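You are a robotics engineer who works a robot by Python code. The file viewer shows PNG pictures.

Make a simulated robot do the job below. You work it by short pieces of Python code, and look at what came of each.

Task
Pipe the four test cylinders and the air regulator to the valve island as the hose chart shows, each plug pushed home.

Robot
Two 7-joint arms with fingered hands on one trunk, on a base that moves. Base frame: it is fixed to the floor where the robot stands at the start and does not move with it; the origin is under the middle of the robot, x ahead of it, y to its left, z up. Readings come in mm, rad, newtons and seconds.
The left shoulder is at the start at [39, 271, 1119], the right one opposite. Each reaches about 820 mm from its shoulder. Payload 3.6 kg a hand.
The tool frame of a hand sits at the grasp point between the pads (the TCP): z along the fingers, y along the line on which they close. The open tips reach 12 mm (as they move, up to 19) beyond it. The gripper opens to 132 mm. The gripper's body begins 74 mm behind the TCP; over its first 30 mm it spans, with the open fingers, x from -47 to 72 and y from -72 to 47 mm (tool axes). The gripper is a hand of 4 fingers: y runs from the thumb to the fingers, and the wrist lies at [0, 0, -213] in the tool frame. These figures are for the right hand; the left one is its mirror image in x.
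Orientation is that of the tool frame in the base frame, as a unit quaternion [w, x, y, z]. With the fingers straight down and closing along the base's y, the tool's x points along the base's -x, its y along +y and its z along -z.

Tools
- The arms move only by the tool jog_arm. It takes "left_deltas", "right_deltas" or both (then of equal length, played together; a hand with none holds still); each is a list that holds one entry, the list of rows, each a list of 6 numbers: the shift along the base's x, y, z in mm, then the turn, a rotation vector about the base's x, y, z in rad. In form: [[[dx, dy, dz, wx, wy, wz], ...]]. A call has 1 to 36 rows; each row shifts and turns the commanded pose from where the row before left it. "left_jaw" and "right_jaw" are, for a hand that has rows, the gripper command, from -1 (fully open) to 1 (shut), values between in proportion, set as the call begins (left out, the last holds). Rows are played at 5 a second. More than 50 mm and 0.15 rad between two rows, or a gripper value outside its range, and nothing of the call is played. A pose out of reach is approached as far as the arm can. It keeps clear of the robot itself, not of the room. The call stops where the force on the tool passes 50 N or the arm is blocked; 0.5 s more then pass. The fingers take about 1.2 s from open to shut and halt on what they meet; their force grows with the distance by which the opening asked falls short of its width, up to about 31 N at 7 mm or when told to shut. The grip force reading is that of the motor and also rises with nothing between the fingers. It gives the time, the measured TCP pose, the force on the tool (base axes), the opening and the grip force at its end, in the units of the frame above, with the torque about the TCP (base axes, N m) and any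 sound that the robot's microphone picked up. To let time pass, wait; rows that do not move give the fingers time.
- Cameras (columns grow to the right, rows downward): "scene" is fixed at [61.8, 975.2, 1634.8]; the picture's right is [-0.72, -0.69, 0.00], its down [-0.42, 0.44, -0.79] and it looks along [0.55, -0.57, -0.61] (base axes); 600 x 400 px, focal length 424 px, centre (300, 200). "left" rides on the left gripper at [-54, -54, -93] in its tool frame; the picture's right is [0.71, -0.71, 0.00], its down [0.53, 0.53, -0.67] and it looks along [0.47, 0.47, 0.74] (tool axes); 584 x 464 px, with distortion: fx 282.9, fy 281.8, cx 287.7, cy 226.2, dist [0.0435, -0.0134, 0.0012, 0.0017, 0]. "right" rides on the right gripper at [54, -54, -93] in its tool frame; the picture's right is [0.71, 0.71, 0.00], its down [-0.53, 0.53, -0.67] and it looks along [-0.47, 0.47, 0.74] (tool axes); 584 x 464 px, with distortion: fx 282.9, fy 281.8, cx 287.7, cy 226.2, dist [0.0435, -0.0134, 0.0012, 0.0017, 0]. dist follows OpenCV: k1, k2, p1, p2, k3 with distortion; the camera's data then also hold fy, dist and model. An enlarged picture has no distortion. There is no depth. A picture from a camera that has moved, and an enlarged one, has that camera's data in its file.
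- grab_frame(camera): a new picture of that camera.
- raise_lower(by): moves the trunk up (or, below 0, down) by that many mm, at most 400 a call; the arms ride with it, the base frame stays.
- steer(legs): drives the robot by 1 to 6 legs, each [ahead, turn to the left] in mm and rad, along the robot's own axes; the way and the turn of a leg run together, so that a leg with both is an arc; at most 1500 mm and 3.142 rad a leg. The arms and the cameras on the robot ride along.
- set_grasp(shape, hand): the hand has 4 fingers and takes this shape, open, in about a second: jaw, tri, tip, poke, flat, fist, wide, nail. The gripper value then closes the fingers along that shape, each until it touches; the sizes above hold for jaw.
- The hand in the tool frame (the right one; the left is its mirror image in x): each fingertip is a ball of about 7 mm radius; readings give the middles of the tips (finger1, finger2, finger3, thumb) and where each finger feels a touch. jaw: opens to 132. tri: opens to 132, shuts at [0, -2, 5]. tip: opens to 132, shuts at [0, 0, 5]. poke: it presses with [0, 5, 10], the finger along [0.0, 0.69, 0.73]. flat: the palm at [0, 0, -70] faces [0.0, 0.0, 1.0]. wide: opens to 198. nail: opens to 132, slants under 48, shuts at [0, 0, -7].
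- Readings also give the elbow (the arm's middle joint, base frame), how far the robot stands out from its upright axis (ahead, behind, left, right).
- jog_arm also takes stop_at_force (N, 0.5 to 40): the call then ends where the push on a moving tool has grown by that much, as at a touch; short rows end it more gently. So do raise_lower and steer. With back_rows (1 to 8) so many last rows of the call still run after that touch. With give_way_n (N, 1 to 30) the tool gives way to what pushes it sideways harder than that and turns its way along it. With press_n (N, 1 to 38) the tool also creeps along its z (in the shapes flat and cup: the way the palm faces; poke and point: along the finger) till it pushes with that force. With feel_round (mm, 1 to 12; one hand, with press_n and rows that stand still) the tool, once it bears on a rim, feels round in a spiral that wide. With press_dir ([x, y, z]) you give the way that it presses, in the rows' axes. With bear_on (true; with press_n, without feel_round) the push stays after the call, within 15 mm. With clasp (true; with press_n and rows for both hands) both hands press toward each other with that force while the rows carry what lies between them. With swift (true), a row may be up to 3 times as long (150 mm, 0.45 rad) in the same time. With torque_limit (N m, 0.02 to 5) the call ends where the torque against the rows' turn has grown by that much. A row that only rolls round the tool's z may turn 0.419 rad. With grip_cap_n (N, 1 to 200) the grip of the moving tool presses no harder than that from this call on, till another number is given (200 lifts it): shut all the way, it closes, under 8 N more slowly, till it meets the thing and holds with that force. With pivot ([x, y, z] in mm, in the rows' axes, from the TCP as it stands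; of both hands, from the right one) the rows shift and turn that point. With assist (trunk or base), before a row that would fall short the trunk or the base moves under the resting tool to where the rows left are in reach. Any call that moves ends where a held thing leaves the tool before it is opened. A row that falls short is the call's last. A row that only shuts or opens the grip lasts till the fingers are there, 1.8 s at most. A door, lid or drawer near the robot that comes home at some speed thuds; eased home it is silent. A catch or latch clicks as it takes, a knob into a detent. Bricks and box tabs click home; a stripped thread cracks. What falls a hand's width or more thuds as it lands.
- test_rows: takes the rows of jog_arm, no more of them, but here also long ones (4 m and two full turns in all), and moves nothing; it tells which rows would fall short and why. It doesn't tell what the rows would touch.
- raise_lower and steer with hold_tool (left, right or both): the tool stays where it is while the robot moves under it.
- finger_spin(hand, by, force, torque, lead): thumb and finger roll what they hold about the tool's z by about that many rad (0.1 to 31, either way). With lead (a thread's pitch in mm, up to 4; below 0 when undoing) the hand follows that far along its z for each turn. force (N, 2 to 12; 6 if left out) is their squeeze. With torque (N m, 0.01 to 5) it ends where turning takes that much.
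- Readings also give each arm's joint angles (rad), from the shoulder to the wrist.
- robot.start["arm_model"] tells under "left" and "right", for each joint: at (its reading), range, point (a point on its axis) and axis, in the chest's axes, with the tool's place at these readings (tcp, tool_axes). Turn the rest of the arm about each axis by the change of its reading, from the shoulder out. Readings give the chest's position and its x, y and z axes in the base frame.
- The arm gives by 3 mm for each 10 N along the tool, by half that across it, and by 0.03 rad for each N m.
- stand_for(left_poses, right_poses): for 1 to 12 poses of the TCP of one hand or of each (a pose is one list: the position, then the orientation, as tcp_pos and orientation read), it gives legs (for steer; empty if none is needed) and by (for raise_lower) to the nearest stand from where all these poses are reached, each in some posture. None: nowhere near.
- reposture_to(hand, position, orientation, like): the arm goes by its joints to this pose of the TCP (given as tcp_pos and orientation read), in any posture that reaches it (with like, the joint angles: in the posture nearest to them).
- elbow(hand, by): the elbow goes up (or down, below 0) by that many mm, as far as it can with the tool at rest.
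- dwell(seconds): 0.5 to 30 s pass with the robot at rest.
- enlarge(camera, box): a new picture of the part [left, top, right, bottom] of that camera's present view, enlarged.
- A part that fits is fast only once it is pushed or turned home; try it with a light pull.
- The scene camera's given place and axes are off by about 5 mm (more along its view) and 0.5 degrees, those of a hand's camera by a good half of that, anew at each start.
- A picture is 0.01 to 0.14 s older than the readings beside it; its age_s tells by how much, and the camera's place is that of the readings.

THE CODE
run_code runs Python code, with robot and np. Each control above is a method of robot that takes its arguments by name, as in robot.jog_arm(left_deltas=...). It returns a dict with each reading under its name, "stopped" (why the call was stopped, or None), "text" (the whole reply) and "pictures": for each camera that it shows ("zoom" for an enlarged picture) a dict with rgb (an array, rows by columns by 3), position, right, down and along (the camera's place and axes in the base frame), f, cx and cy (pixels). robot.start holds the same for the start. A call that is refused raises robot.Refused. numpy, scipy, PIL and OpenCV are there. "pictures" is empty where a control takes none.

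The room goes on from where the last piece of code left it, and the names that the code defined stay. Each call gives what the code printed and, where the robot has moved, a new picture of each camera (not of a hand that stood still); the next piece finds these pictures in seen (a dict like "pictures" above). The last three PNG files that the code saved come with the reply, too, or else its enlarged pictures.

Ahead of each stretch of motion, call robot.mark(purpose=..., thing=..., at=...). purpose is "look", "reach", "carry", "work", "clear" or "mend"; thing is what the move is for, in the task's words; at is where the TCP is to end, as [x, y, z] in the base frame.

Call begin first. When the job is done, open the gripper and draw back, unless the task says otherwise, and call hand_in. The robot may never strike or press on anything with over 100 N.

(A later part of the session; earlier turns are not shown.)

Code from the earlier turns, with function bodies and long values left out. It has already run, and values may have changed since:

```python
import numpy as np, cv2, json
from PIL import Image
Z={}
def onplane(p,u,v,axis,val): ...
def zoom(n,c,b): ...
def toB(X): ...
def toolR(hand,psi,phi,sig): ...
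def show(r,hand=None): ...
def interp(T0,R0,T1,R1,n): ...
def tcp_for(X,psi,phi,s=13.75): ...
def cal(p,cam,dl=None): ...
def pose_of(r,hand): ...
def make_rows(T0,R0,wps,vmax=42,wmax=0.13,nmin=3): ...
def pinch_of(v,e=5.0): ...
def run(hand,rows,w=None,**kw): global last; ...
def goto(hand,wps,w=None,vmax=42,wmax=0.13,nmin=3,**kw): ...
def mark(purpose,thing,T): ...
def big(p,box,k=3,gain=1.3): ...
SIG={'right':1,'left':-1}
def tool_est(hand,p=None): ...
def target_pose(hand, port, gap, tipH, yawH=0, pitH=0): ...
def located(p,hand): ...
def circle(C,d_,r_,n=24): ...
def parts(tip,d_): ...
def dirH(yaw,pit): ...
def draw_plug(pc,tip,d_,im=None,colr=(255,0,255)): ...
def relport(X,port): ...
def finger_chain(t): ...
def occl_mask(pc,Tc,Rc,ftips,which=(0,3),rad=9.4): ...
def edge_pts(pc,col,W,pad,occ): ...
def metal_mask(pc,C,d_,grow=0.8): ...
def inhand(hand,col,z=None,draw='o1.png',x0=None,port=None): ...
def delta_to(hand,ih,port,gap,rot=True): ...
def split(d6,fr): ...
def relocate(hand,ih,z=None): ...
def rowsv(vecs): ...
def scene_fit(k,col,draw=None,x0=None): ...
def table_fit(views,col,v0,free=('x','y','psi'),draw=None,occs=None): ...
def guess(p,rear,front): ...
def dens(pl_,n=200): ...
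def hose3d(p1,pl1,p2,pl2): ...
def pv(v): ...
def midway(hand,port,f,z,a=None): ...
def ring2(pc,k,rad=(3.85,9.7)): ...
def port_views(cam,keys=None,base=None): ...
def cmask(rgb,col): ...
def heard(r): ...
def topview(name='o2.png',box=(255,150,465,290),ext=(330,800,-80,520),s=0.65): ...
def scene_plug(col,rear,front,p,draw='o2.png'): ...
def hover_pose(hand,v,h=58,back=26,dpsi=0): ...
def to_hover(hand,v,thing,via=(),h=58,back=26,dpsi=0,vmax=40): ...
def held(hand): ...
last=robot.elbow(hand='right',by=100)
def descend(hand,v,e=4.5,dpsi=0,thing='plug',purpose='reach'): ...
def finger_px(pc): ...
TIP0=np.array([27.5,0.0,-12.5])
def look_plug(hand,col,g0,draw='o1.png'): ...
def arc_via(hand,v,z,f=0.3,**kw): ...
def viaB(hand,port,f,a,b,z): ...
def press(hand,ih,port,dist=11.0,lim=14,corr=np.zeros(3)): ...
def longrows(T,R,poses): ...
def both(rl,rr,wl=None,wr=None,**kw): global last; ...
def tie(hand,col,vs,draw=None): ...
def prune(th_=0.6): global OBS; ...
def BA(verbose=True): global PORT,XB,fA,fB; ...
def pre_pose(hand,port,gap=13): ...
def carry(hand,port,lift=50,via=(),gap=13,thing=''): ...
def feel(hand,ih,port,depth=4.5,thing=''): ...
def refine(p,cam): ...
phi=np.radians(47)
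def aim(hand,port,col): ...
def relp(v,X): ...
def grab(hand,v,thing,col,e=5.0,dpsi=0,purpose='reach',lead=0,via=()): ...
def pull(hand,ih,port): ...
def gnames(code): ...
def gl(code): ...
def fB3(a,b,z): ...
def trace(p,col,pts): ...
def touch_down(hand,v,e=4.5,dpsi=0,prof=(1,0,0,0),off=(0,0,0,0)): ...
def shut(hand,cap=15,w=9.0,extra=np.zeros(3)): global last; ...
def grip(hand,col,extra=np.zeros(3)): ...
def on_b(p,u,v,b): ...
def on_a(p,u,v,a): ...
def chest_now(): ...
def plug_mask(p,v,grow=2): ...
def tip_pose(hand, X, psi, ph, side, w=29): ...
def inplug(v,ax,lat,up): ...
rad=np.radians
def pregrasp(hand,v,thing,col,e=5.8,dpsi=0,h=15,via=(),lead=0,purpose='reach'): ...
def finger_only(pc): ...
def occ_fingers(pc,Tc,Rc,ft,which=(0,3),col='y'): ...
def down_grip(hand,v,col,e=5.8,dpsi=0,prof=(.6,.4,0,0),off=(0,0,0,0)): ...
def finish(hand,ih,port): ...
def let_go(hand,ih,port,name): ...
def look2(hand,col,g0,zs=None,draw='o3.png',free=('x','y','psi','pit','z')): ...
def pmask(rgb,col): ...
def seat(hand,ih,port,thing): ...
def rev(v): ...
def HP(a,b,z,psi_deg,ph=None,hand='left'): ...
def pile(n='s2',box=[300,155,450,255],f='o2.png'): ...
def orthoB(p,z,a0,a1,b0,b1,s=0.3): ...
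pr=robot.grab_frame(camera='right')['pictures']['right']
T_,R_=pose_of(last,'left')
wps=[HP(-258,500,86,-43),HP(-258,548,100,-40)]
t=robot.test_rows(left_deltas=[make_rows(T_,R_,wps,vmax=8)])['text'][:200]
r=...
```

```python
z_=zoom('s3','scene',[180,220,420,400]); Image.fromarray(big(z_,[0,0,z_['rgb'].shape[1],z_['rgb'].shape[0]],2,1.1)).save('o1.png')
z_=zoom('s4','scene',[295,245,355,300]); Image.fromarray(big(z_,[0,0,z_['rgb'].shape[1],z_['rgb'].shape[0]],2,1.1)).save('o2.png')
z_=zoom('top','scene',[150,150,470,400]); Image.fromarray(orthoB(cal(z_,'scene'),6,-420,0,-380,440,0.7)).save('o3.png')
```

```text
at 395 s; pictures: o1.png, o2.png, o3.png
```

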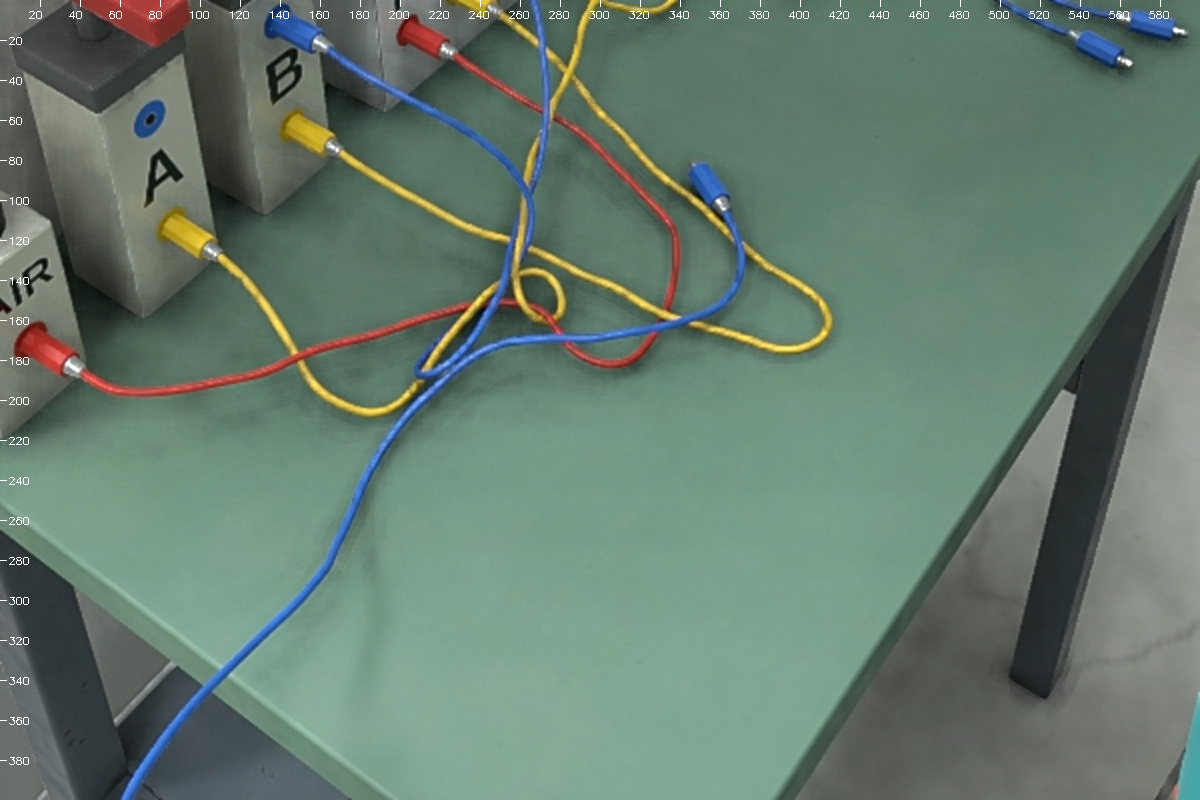

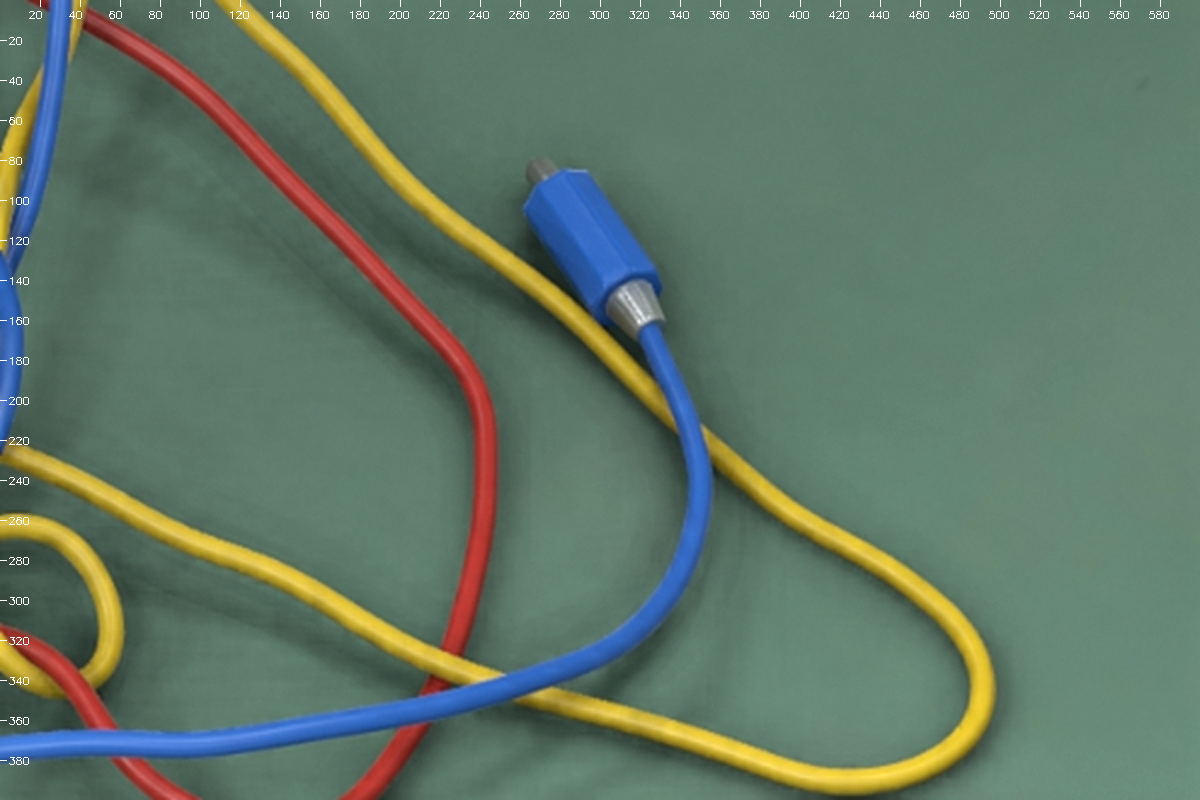

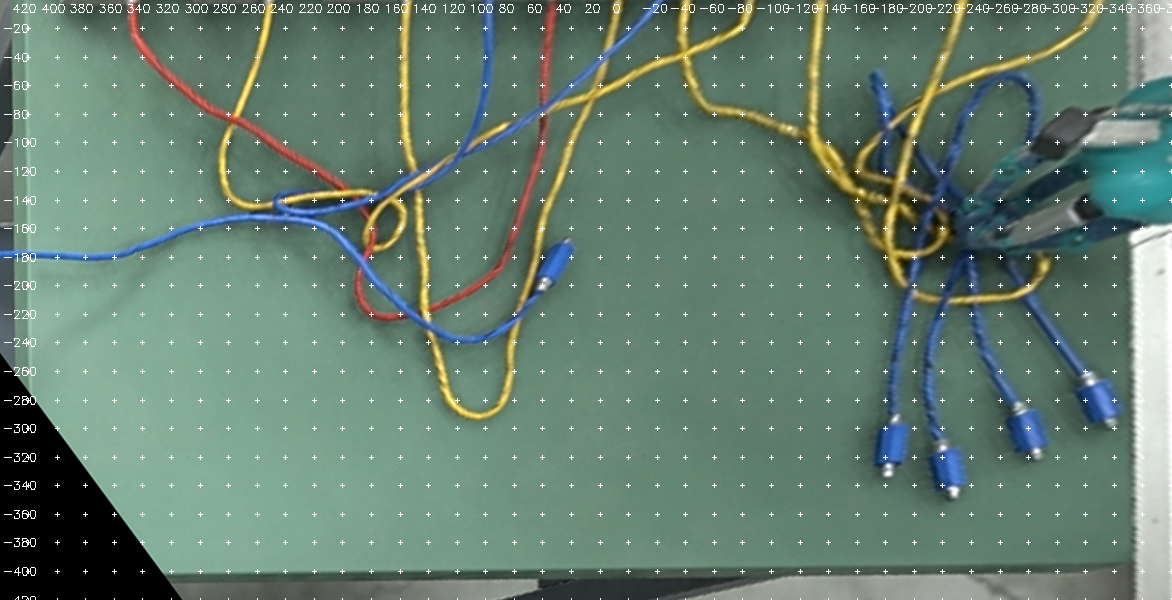

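```python
s4=cal(Z['s4'],'scene'); p2=scene_plug('b',(314,146),(277,97),s4,draw='o1.png')
print('Y2',np.round(relp(p2,np.array([onplane(s4,u_,v_,2,864) for u_,v_ in [(170,58),(210,102),(250,130),(280,152),(310,180),(345,215),(390,252)]]))).tolist())
print('own',np.round(relp(p2,np.array([onplane(s4,u_,v_,2,871) for u_,v_ in [(326,170),(338,197),(349,230),(347,270),(330,302)]]))).tolist())
T2_,R2_=pose_of(last,'right'); T_,R_=pose_of(last,'left')
for dps in (0,10,20):
    psi=p2['psi']+rad(dps); Rg=toolR('right',psi,phi,SIG['right']); Tg=tcp_for(pinch_of(p2,5.5),psi,phi,s=13.7); Tp,Rp=target_pose('right','3u',-10,TIP0)
    print(dps,robot.test_rows(right_deltas=[longrows(T2_,R2_,[(T2_+[0,0,70],R2_),(Tg+[0,0,55]-26*dirH(psi,0),Rg),(Tg,Rg),(Tp-50*fA,Rp),(Tp,Rp)])])['text'][:260])
Tp,Rp=target_pose('left','Au',-10,TIP0)
for (a_,b_) in ((-235,385),(-210,385)):
  for hd in (-55,-65):
    pa_=[HP(-250,440,70,-48),HP(a_,b_,8,hd),HP(a_,b_,70,hd),HP(a_,b_,80,hd+60,25),HP(a_,b_,80,hd+120,25),HP(a_,b_,60,hd+180),HP(a_,b_,7,hd+180),HP(-180,350,100,70),(Tp-50*fA,Rp),(Tp,Rp)]
    print(a_,hd,robot.test_rows(left_deltas=[longrows(T_,R_,pa_)])['text'][:200])
```

```text
scene {'z': 867.6, 'pit': 0.0, 'roll': -21.43, 'x': 539.52, 'y': 396.04, 'psi': -21.05, 'med': 0.11, 'n': 110.0} B [-187.4   54.6    7.6]
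Y2 [[58.0, 24.0, -4.0], [33.0, 21.0, -4.0], [15.0, 14.0, -4.0], [2.0, 9.0, -4.0], [-14.0, 6.0, -4.0], [-33.0, 3.0, -4.0], [-53.0, -3.0, -4.0]]
own [[-18.0, 3.0, 3.0], [-30.0, 5.0, 3.0], [-45.0, 8.0, 3.0], [-60.0, 17.0, 3.0], [-69.0, 28.0, 3.0]]
0 right hand would fall short: row 2 (row 2: joint 6, 7 at its end (1 is at the shoulder); short by 8.0 mm and 0.035 rad; another posture of the arm reaches the last pose; with assist the robot looks for a place from which the rows are in reach)
right fingertips
10 every row is in reach
right fingertips at the last pose, as now bent (base frame): [[731.0, 327.0, 963.0], [730.0, 320.0, 962.0], [726.0, 318.0, 957.0], [726.0, 325.0, 958.0]]
20 every row is in reach
right fingertips at the last pose, as now bent (base frame): [[731.0, 327.0, 963.0], [730.0, 320.0, 962.0], [726.0, 318.0, 957.0], [726.0, 325.0, 958.0]]
-235 -55 every row is in reach
left fingertips at the last pose, as now bent (base frame): [[684.0, 634.0, 1001.0], [682.0, 643.0, 1001.0], [673.0, 649.0, 987.0], [677.0, 627.0, 987.0]]
-235 -65 left hand would fall short: row 2, 3 (row 2: joint 7 at its end (1 is at the shoulder); short by 29.0 mm and 0.105 rad; another posture of the arm reaches the last pose; with assist the robot looks fo
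-210 -55 every row is in reach
left fingertips at the last pose, as now bent (base frame): [[684.0, 634.0, 1001.0], [682.0, 643.0, 1001.0], [673.0, 649.0, 987.0], [677.0, 627.0, 987.0]]
-210 -65 left hand would fall short: row 2, 3 (row 2: joint 7 at its end (1 is at the shoulder); short by 36.0 mm and 0.122 rad; another posture of the arm reaches the last pose; with assist the robot looks fo
at 395 s; pictures: scene, o1.png
```

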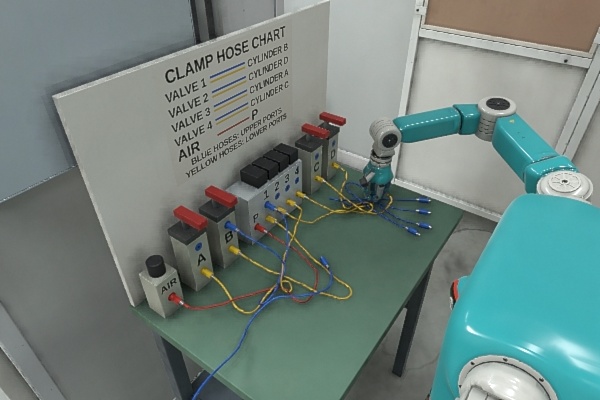

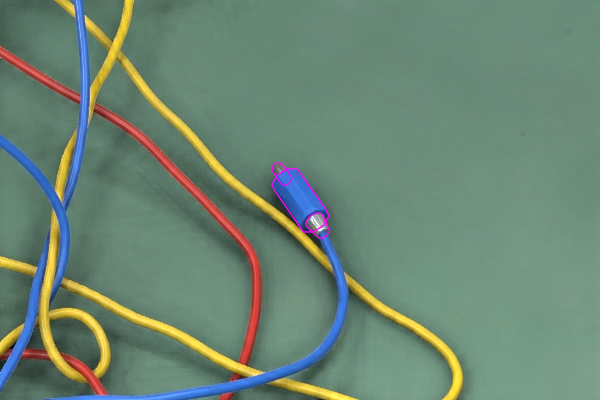

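```python
T2_,R2_=pose_of(last,'right'); T_,R_=pose_of(last,'left')
Hr_=HP(-225,-40,95,5,hand='right')
rr_=make_rows(T2_,R2_,[(T2_+[0,0,55],R2_),(T2_+[-15,25,90],interp(T2_,R2_,*Hr_,100)[25][1]),Hr_],vmax=30)
rl_=make_rows(T_,R_,[HP(-256,490,72,-44),HP(-252,436,45,-50)],vmax=14)
n_=max(len(rr_),len(rl_)); rr_+=[[0.]*6]*(n_-len(rr_)); rl_+=[[0.]*6]*(n_-len(rl_)); print(n_)
t=robot.test_rows(left_deltas=[rl_],right_deltas=[rr_])['text'][:300]; print(t)
if t.startswith('every'):
    mark('reach','blue hose plug for valve 3 upper',Hr_[0])
    last=r=robot.jog_arm(left_deltas=[rl_],right_deltas=[rr_]); show(r,'left'); show(r,'right')
    z_=zoom('s4','scene',[290,225,380,300]); Image.fromarray(big(z_,[0,0,z_['rgb'].shape[1],z_['rgb'].shape[0]],2,1.1)).save('o2.png')
    z_=zoom('top','scene',[150,150,470,400]); Image.fromarray(orthoB(cal(z_,'scene'),6,-420,0,-380,440,0.7)).save('o3.png')
```

```text
11
every row is in reach
left fingertips at the last pose, as now bent (base frame): [[427.0, 757.0, 919.0], [433.0, 763.0, 919.0], [433.0, 774.0, 905.0], [417.0, 759.0, 906.0]]
right fingertips at the last pose, as now bent (base frame): [[525.0, 302.0, 961.0], [524.0, 295.0, 961.0], [520.0, 293.0, 95
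stopped: None t 397.7
left tcp [428.7, 763.0, 917.7] B [-248.6  433.    57.7] F [-0.4, -0.4, -1.0] w 16.7 gf 7.8 q [0.08, 1.201, 0.204, 2.051, -1.372, 1.236, -2.937] elb [58.7, 931.2, 968.1]
   tips [[-7.1, 0.6, 2.2], [0.2, 5.4, 1.5], [15.9, -0.4, 4.7], [0.1, -15.3, 4.7]] [('left_touch', [None, None, [13.0, -3.2, 4.3], [2.8, -11.5, 5.1]])]
stopped: None t 397.7
right tcp [517.3, 299.9, 962.6] B [-222.2  -37.8  102.6] F [0.3, 0.0, 0.2] w 0.0 gf 14.9 q [1.662, 0.805, -1.349, 2.365, 0.908, -1.742, 2.723] elb [463.0, 15.5, 1149.9]
   tips [[6.8, -0.2, 5.9], [-0.4, 3.4, 5.5], [-6.1, 0.2, 5.9], [0.1, -4.3, 6.0]] []
at 398 s; pictures: scene, right, left, o2.png, o3.png
```

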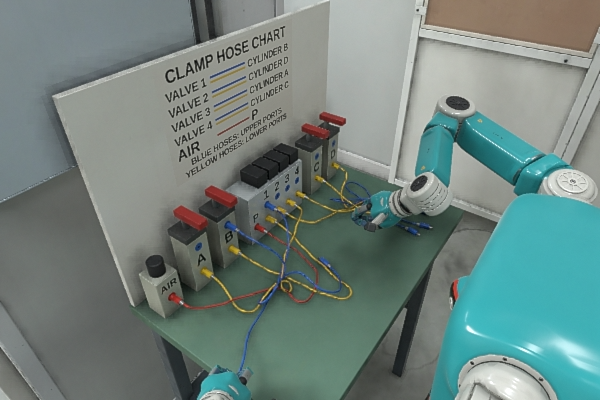

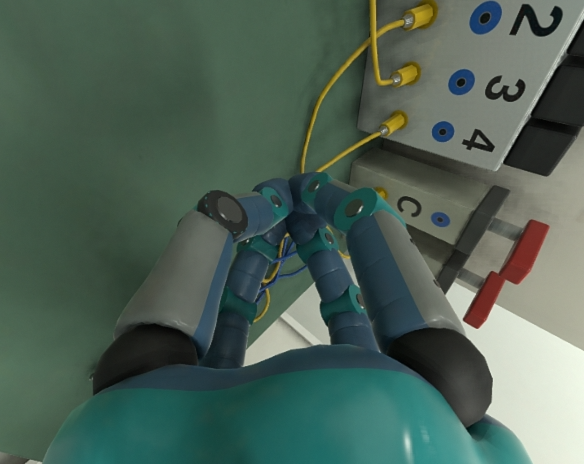

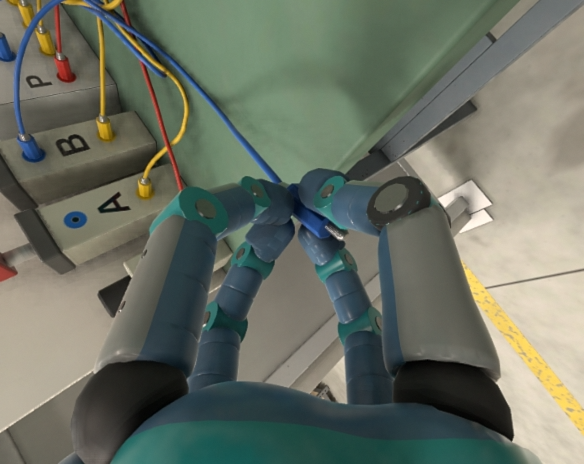

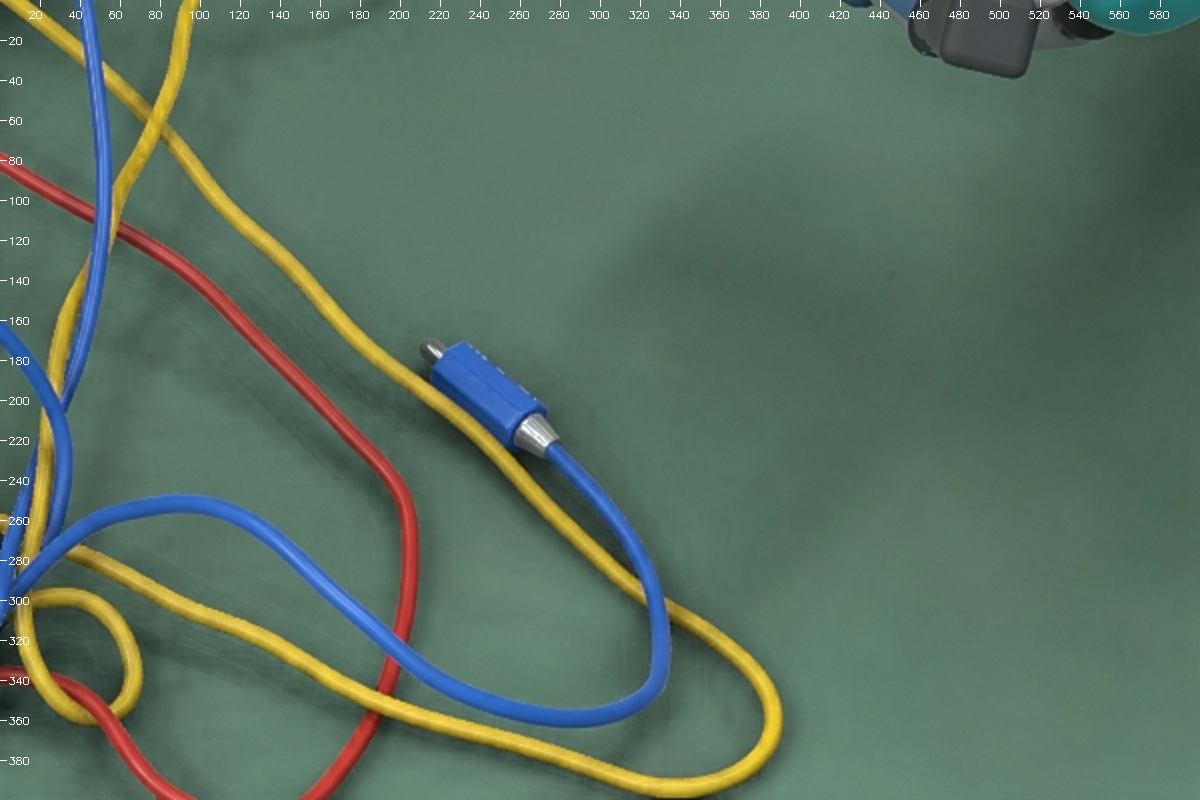

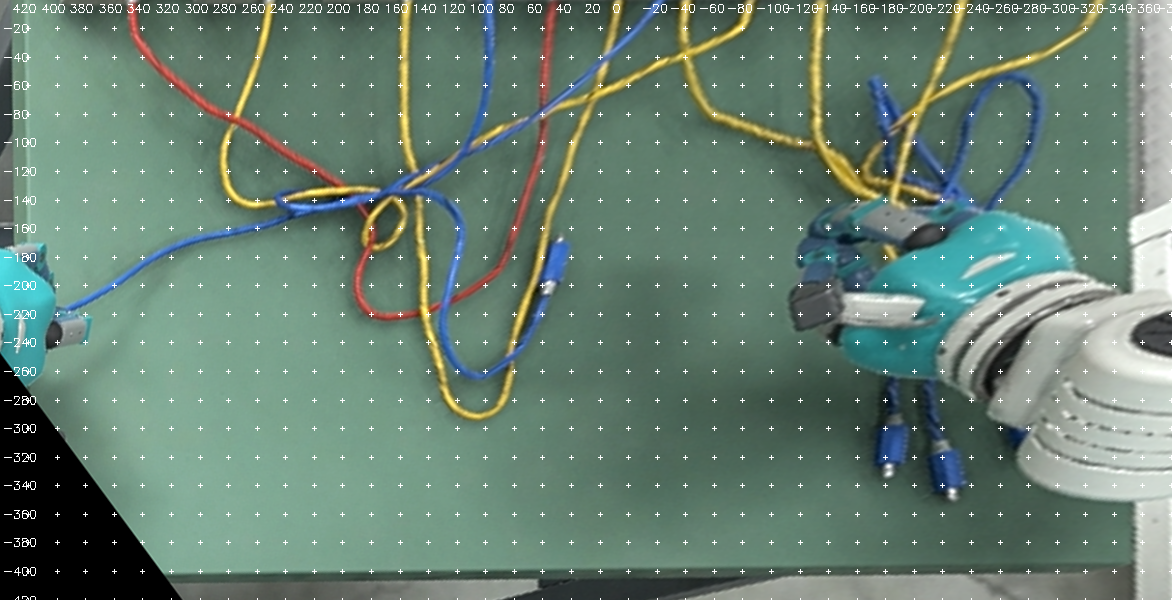

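```python
s4=cal(Z['s4'],'scene'); p2=scene_plug('b',(259,211),(225,180),s4,draw='o1.png')
Th,Rh=hover_pose('right',p2,h=50,back=24,dpsi=rad(3))
t=robot.test_rows(right_deltas=[make_rows(*pose_of(last,'right'),[(Th,Rh)],30)])['text'][:200]; print(t)
if t.startswith('every'):
    mark('reach','blue hose plug for valve 3 upper',tcp_for(pinch_of(p2,5),p2['psi'],phi)); r=goto('right',[(Th,Rh)],w=6,vmax=30); show(r,'right')
    port_views('right'); p2=look_plug('right','b',p2,draw='o3.png')
    z_=zoom('r2','right',[130,50,350,225]); Image.fromarray(big(z_,[0,0,z_['rgb'].shape[1],z_['rgb'].shape[0]],2,1.3)).save('o2.png')
```

```text
scene {'z': 867.6, 'pit': 0.0, 'roll': 10.9, 'x': 539.23, 'y': 396.37, 'psi': -5.38, 'med': 0.19, 'n': 116.0} B [-187.6   54.9    7.6]
every row is in reach
right fingertips at the last pose, as now bent (base frame): [[521.0, 399.0, 930.0], [519.0, 392.0, 930.0], [515.0, 391.0, 924.0], [517.0, 398.0, 925.0]]
stopped: None t 399.4
right tcp [515.2, 394.4, 930.5] B [-211.7   56.2   70.5] F [-0.2, -0.8, -0.5] w 5.7 gf 0.1 q [1.693, 0.408, -1.4, 2.005, 0.894, -1.852, 2.85] elb [469.3, 138.0, 1119.4]
   tips [[10.2, 0.0, 4.8], [0.6, 8.9, 5.8], [-10.3, 0.1, 5.1], [-0.1, -9.2, 6.1]] []
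right [('2u', [-0.2, 0.3], 1.0, np.float64(0.99)), ('3u', [-0.1, 0.3], 1.0, np.float64(0.99)), ('4u', [0.1, 0.4], 1.0, np.float64(0.99)), ('Cu', [0.2, 0.4], 1.0, np.float64(0.98))]
{'z': 867.6, 'pit': 0.0, 'roll': 13.97, 'x': 539.6, 'y': 396.38, 'psi': -5.59, 'med': 0.09, 'n': 429.0} B [-187.3   54.9    7.6]
at 399 s; pictures: scene, right, o1.png, o3.png, o2.png
```

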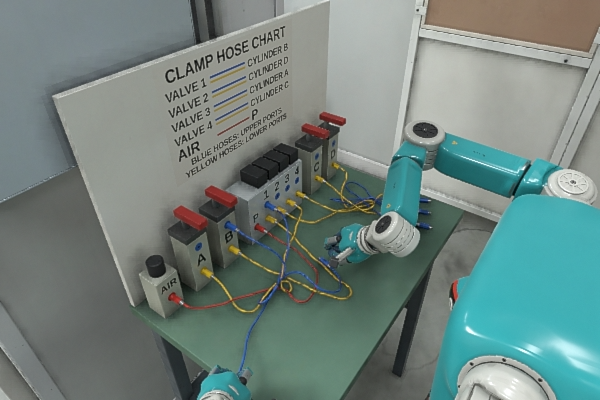

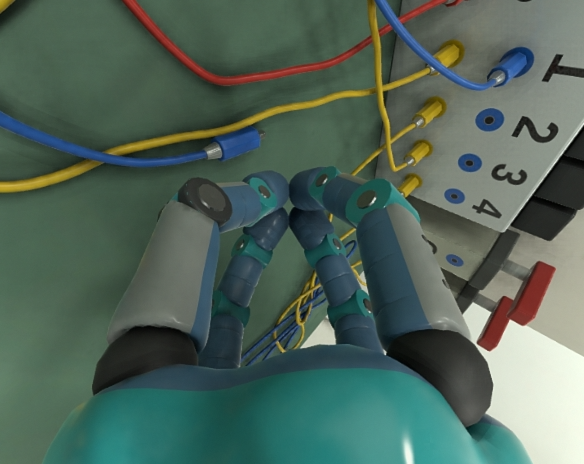

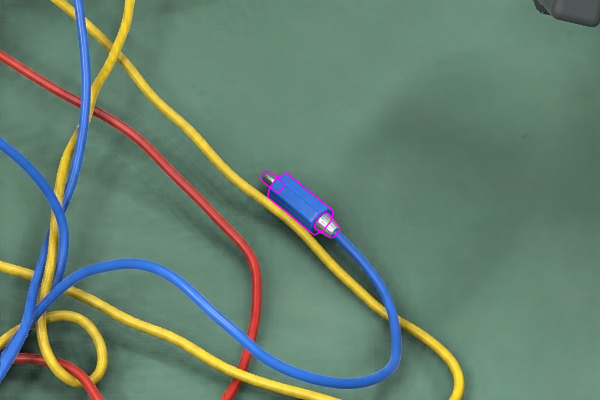

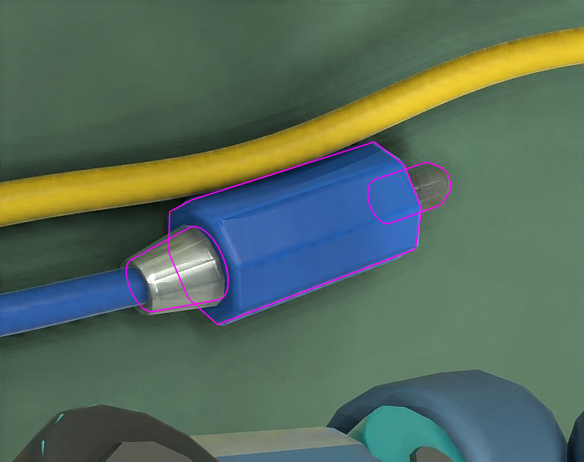

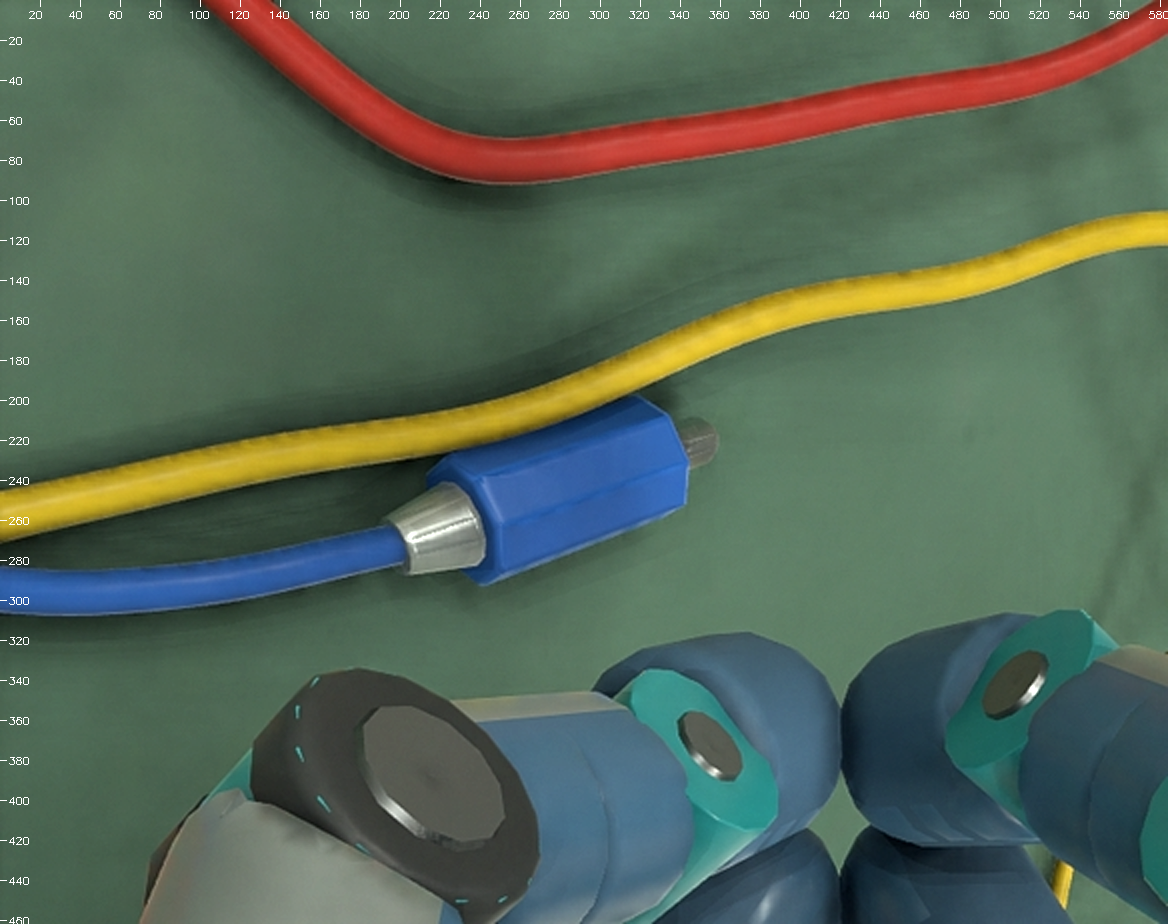

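```python
psi=p2['psi']+rad(2); Rg=toolR('right',psi,phi,SIG['right']); Tv=tcp_for(inplug(p2,3,-0.5,8.5),psi,phi,s=7.0)
mark('work','slide the blue plug clear of the yellow hose',Tv)
run('right',make_rows(p2['Tc'],p2['Rc'],[(Tv+[0,0,9],Rg)],vmax=22))
Te,Re=tool_est('right'); d_=Tv-Te; print(d_)
r=run('right',rowsv([np.r_[d_[:2],-3]]+[[0,0,-2]]*2+[[0,0,-1]]*6),stop_at_force=2.0); Te,Re=tool_est('right'); print(r['stopped'],r['right_wrist_force'],r['right_touch'],'tips',relp(p2,Te+np.array(last['right_fingertips'])@Re.T))
if r['stopped']:
    n_=np.array([np.sin(psi),-np.cos(psi),0]); rows=[[*map(float,n_*30*f+np.array([0,0,-0.7 if i==0 else 0])),0,0,0.1*f] for i,f in enumerate((.12,.22,.26,.24,.16))]
    r=run('right',rows); print(r['stopped'],r['right_wrist_force'],r['right_touch'])
    r=run('right',rowsv([[0,0,3],[0,0,4],[0,0,2],[0,0,0]]),w=29); show(r,'right')
    g0=dict(p2); g0['x']+=n_[0]*29; g0['y']+=n_[1]*29; g0['psi']+=0.12
    v2=look_plug('right','b',g0,draw='o3.png'); print('tips',relp(v2,v2['Tc']+np.array(last['right_fingertips'])@v2['Rc'].T))
    z_=zoom('r2','right',[170,100,390,275]); Image.fromarray(big(z_,[0,0,z_['rgb'].shape[1],z_['rgb'].shape[0]],2,1.3)).save('o2.png')
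```

```text
[ 1.6 -1.5 -9. ]
stopped in row 4 (right hand): the force on the tool changed by as much as was asked; the commanded pose now lies on the row's line, as far along as the tool got [-0.4, 0.0, 2.6] [None, None, [-7.6, -3.7, 11.8], [-4.3, -10.1, 12.7]] tips [[12.9  6.3 23.4]
 [13.9 -6.7 22.3]
 [ 5.1 -8.1 13.7]
 [ 4.6  5.2 12.4]]
Traceback (most recent call last):
  File "code190", line 8, in <module>
    r=run('right',rows); print(r['stopped'],r['right_wrist_force'],r['right_touch'])
                                                                   ~^^^^^^^^^^^^^^^
KeyError: 'right_touch'
at 404 s; pictures: scene, right
```

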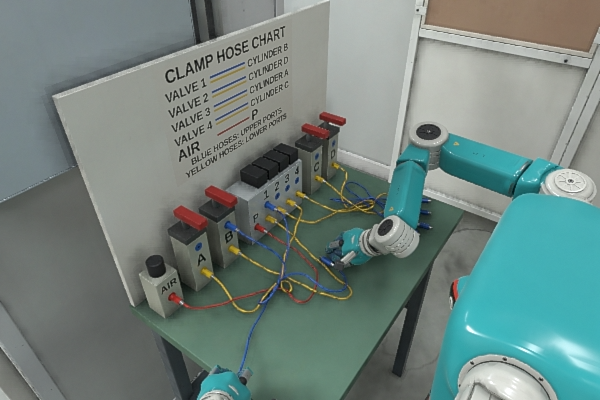

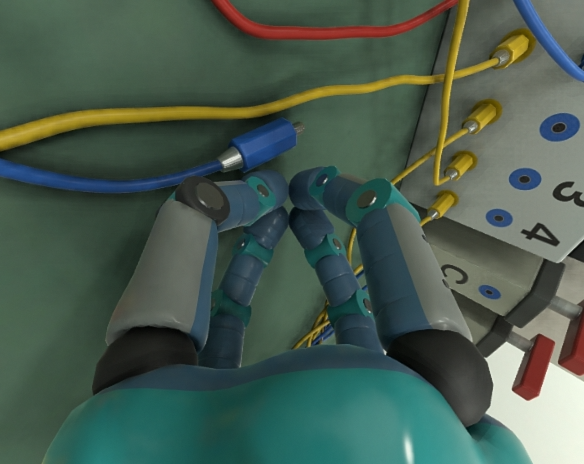

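```python
print(last['right_wrist_force'])
base=cal(robot.grab_frame(camera='right')['pictures']['right'],'right'); g0=guess(base,(238,156),(292,131)); v2=look_plug('right','b',g0,draw='o3.png')
z_=zoom('s4','scene',[305,240,365,305]); s4=cal(z_,'scene'); Image.fromarray(big(z_,[0,0,z_['rgb'].shape[1],z_['rgb'].shape[0]],2,1.1)).save('o2.png')
for zz in (864,868):
    print('Y2',zz,np.round(relp(v2,np.array([onplane(base,u_,v_,2,zz) for u_,v_ in [(340,91),(290,102),(250,111),(200,113),(150,115),(100,119),(50,127)]]))).tolist())
print('own',np.round(relp(v2,np.array([onplane(base,u_,v_,2,870) for u_,v_ in [(210,168),(170,180),(130,186),(80,184),(30,174)]]))).tolist())
print('tips',relp(v2,v2['Tc']+np.array(last['right_fingertips'])@v2['Rc'].T))
```

```text
[-0.3, 0.3, -0.5]
{'z': 867.6, 'pit': 0.0, 'roll': 4.43, 'x': 539.02, 'y': 389.76, 'psi': 2.74, 'med': 0.07, 'n': 424.0} B [-188.7   48.4    7.6]
Y2 864 [[66.0, 7.0, -4.0], [27.0, 11.0, -4.0], [4.0, 14.0, -4.0], [-17.0, 19.0, -4.0], [-34.0, 23.0, -4.0], [-47.0, 25.0, -4.0], [-57.0, 26.0, -4.0]]
Y2 868 [[60.0, 9.0, 0.0], [23.0, 13.0, 0.0], [1.0, 15.0, 0.0], [-20.0, 20.0, 0.0], [-35.0, 24.0, 0.0], [-48.0, 27.0, 0.0], [-58.0, 28.0, 0.0]]
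own [[-22.0, 2.0, 2.0], [-37.0, 4.0, 2.0], [-48.0, 8.0, 2.0], [-59.0, 14.0, 2.0], [-66.0, 20.0, 2.0]]
tips [[ 10.  -16.4  22.2]
 [ 10.3 -29.5  21.1]
 [  1.9 -29.9  11.8]
 [  1.3 -16.1  11.7]]
at 404 s; pictures: o3.png, o2.png
```

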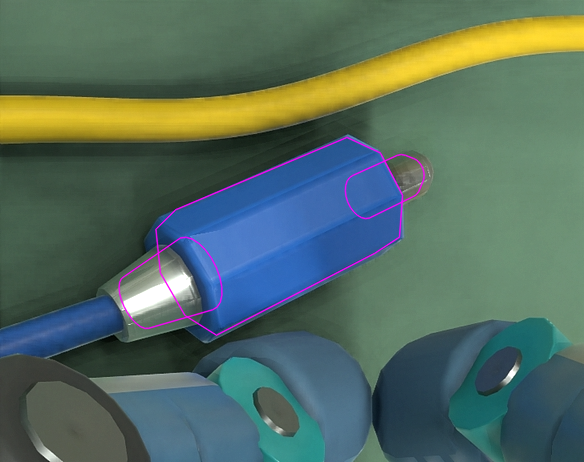

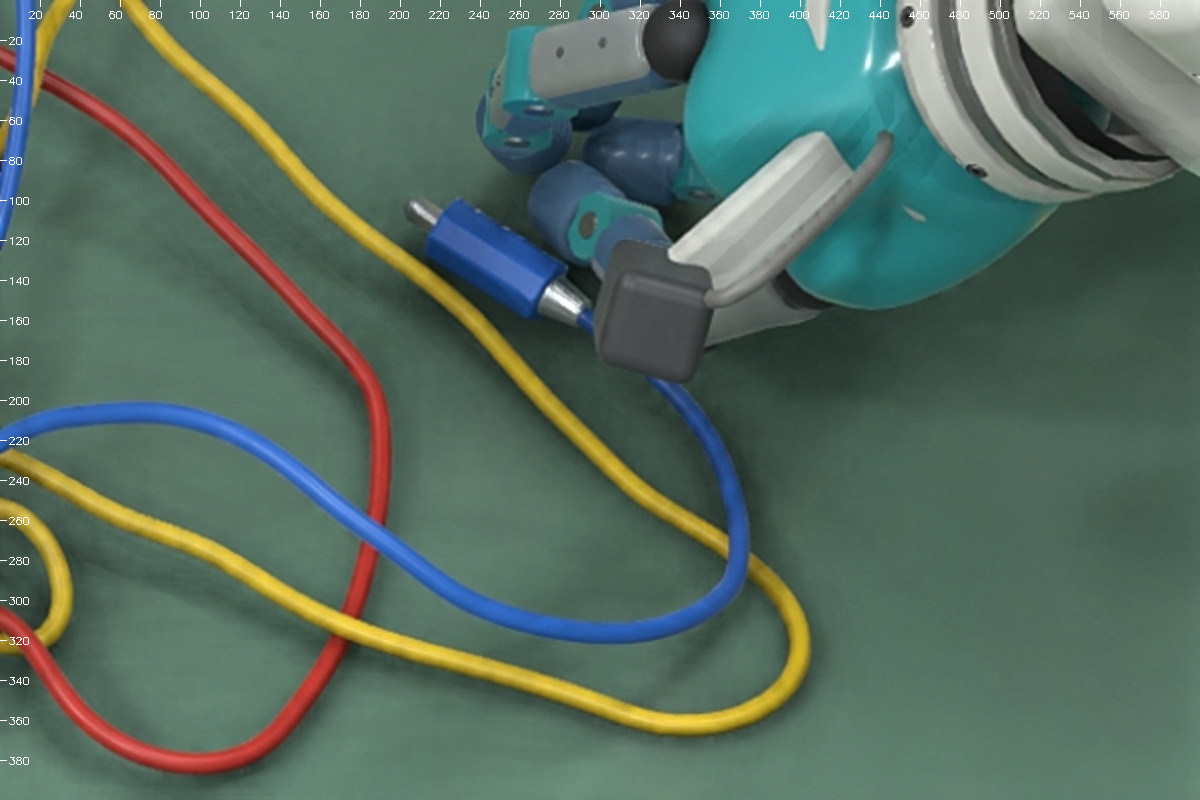

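```python
v3=look2('right','b',v2,free=('x','y','psi','pit','z'),draw='o1.png'); 
psi=v2['psi']+rad(1)
pa0=tip_pose('right',inplug(v2,-8,-6,24),psi,phi,1); pa=tip_pose('right',inplug(v2,-21,11,15),psi,phi,1); pb=tip_pose('right',inplug(v2,-21,11,1.0),psi,phi,1); pc_=tip_pose('right',inplug(v2,-15,15.0,1.0),psi,phi,1); pd=tip_pose('right',inplug(v2,-5,15.4,1.0),psi,phi,1)
t=robot.test_rows(right_deltas=[longrows(v2['Tc'],v2['Rc'],[pa0,pa,pb,pc_,pd])])['text'][:200]; print(t)
if t.startswith('every'):
    mark('reach','blue hose plug for valve 3 upper',pd[0])
    run('right',make_rows(v2['Tc'],v2['Rc'],[pa0,pa],vmax=14),w=29); Te,Re=tool_est('right'); print('tips',relp(v2,Te+np.array(last['right_fingertips'])@Re.T)[2:])
    r=run('right',make_rows(Te,Re,[pb],vmax=7),stop_at_force=2.5); Te,Re=tool_est('right'); print(r['stopped'],r['right_wrist_force'],'tips',relp(v2,Te+np.array(last['right_fingertips'])@Re.T)[2:])
    r=run('right',make_rows(Te,Re,[pc_,pd],vmax=7)); print(r['stopped'],r['right_wrist_force'])
    v3=look_plug('right','b',v2,draw='o3.png'); print('tips',relp(v3,v3['Tc']+np.array(last['right_fingertips'])@v3['Rc'].T))
    z_=zoom('r2','right',[170,100,390,275]); Image.fromarray(big(z_,[0,0,z_['rgb'].shape[1],z_['rgb'].shape[0]],2,1.3)).save('o2.png')
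```

```text
{'z': 867.75, 'pit': 5.92, 'roll': 4.55, 'x': 538.21, 'y': 389.81, 'psi': 6.52, 'med': 0.06, 'n': 425.0} B [-189.5   48.6    7.7]
every row is in reach
right fingertips at the last pose, as now bent (base frame): [[540.0, 397.0, 885.0], [541.0, 384.0, 884.0], [533.0, 383.0, 874.0], [531.0, 397.0, 874.0]]
tips [[-20.9 -19.9  14.8]
 [-21.4   9.3  14.9]]
None [0.0, -0.9, 0.6] tips [[-20.3 -17.6   2. ]
 [-20.8  11.6   2.1]]
None [0.6, 0.4, 0.0]
{'z': 867.6, 'pit': 0.0, 'roll': 0.03, 'x': 536.85, 'y': 391.16, 'psi': 4.69, 'med': 0.04, 'n': 283.0} B [-190.7   50.1    7.6]
tips [[ 18.2  12.8  23.3]
 [ 17.2 -16.3  22.4]
 [ -2.7 -16.2   1.2]
 [ -2.2  13.    1.3]]
at 408 s; pictures: scene, right, o1.png, o3.png, o2.png
```

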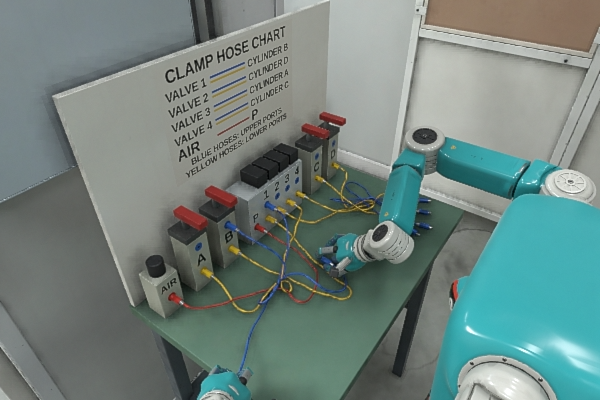

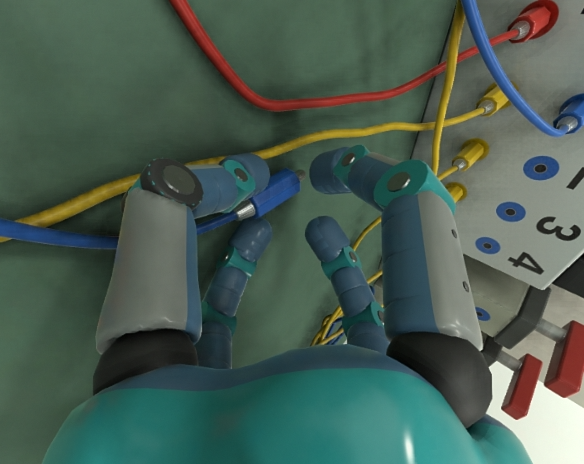

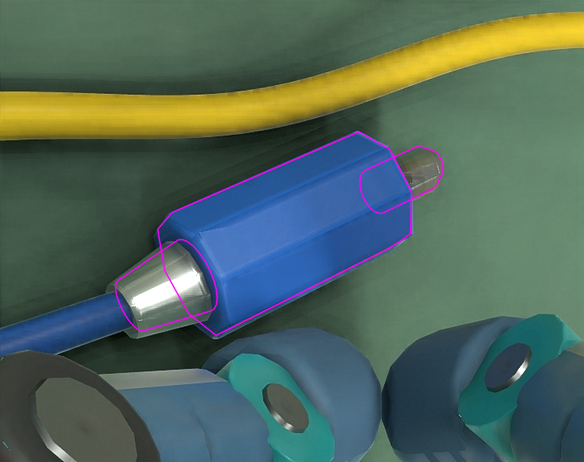

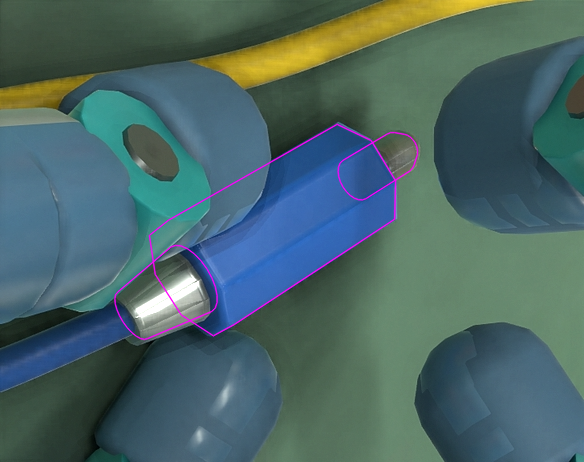

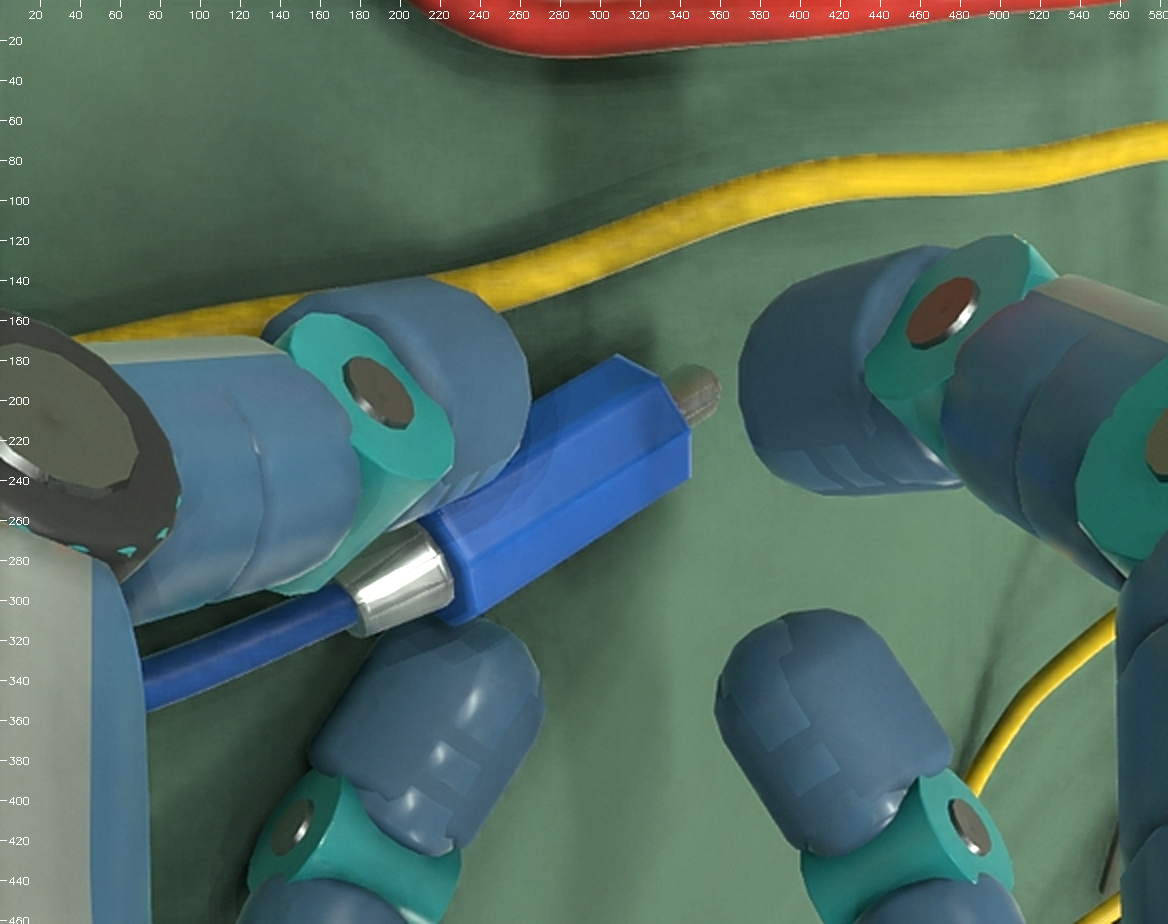

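```python
d_=dirH(v3['psi'],0); n_=np.array([-d_[1],d_[0],0])
r=run('right',rowsv([d_*2.2+n_*1.0+[0,0,-0.3],d_*1.0+n_*0.3+[0,0,-0.8]]+[[0,0,-0.8]]*5),stop_at_force=2.5); Te,Re=tool_est('right'); tp=relp(v3,Te+np.array(last['right_fingertips'])@Re.T)[2:]; print(r['stopped'],r['right_wrist_force'],tp)
ok=grip('right','b',extra=d_*float(np.clip(0.2-tp[:,0].mean(),0,2))); print(ok)
```

```text
stopped in row 5 (right hand): the force on the tool changed by as much as was asked; the commanded pose now lies on the row's line, as far along as the tool got [0.3, 0.3, 1.9] [[  0.4 -14.8  -0.5]
 [  1.4  14.   -0.2]]
shut: w 16.1 gf 14.9 tips [[4.7, 0.1, 0.9], [-0.5, 6.5, 0.9], [-15.5, -0.4, 4.6], [0.1, -15.0, 4.7]] F [0.8, 0.4, 3.3] [None, None, [-13.1, -2.1, 6.3], [-3.5, -12.6, 5.2]]
inhand e 5.9 lat 0.0 up -0.7 yaw 0.1 pit -1.4 roll 4 tipH [ 25.1   0.1 -12.6] n 156 med 0.05 rings 0 mid [ -4.    0.  -11.1]
True
at 411 s; pictures: scene, right, o3.png
```

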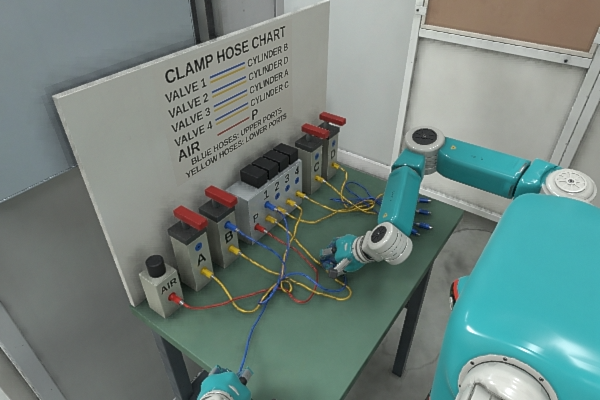

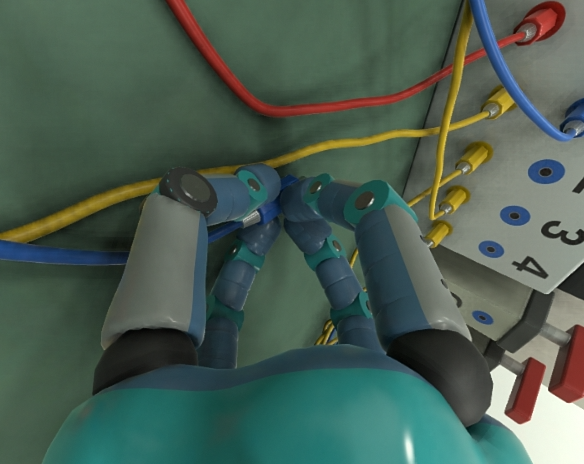

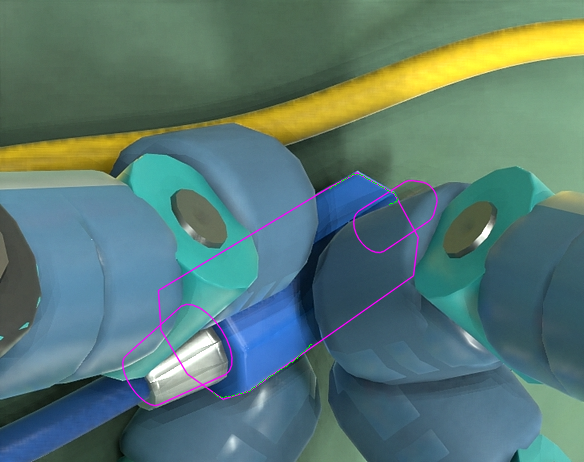

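```python
T2_,R2_=pose_of(last,'right'); T_,R_=pose_of(last,'left'); Tg,Rg=pre_pose('right','3u',13)
rr_=make_rows(T2_,R2_,[(T2_+[0,0,30],R2_),viaB('right','3u',0.4,-150,5,860+95),viaB('right','3u',0.85,-85,-38,860+114),(Tg,Rg)],vmax=26)
rl_=make_rows(T_,R_,[HP(-243,405,32,-53),HP(-235,383,9.5,-55)],vmax=10)
print(len(rr_),len(rl_)); mark('carry','blue hose plug to valve 3 upper port',Tg)
r=both(rl_,rr_)
if r:
    show(r,'left'); show(r,'right')
    if held('right'): ih=aim('right','3u','b')
    z_=zoom('s3','scene',[180,160,420,400]); Image.fromarray(big(z_,[0,0,z_['rgb'].shape[1],z_['rgb'].shape[0]],2,1.1)).save('o2.png')
```

```text
11 9
[]
stopped: None t 413.8
left tcp [451.5, 712.9, 880.0] B [-232.6  380.3   20. ] F [-0.4, 0.1, -0.1] w 16.4 gf 7.8 q [0.227, 1.119, -0.021, 2.056, -1.48, 1.194, -2.932] elb [93.3, 918.5, 941.8]
   tips [[-7.1, 0.6, 2.2], [0.2, 5.4, 1.5], [15.7, 0.0, 4.5], [0.1, -15.3, 4.7]] [('left_touch', [None, None, [12.4, -3.0, 4.9], [2.9, -11.3, 4.0]])]
stopped: None t 413.8
right tcp [700.7, 319.4, 965.9] B [-37.8 -42.8 105.9] F [-0.6, -1.1, -1.0] w 15.8 gf 10.6 q [1.649, 0.791, -1.401, 1.723, 0.864, -1.271, 2.234] elb [469.1, 20.2, 1137.0]
   tips [[4.7, 0.1, 0.9], [-0.5, 6.5, 0.9], [-14.9, -0.3, 5.3], [0.1, -15.0, 4.7]] [('right_touch', [None, None, [-11.7, -3.0, 5.5], [-2.8, -11.4, 5.1]])]
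right [('2u', [0.4, 0.0], 1.0, np.float64(0.99)), ('3u', [0.6, 0.1], 0.7, np.float64(0.98))]
inhand e 6.3 lat 0.1 up -0.8 yaw 0.4 pit -0.8 roll 5 tipH [ 25.1   0.4 -12.4] n 158 med 0.05 rings 2 mid [ -3.6   0.2 -11.2]
tip rel port [-12.9   0.1  -0.2]
at 414 s; pictures: scene, right, left, o1.png, o2.png
```

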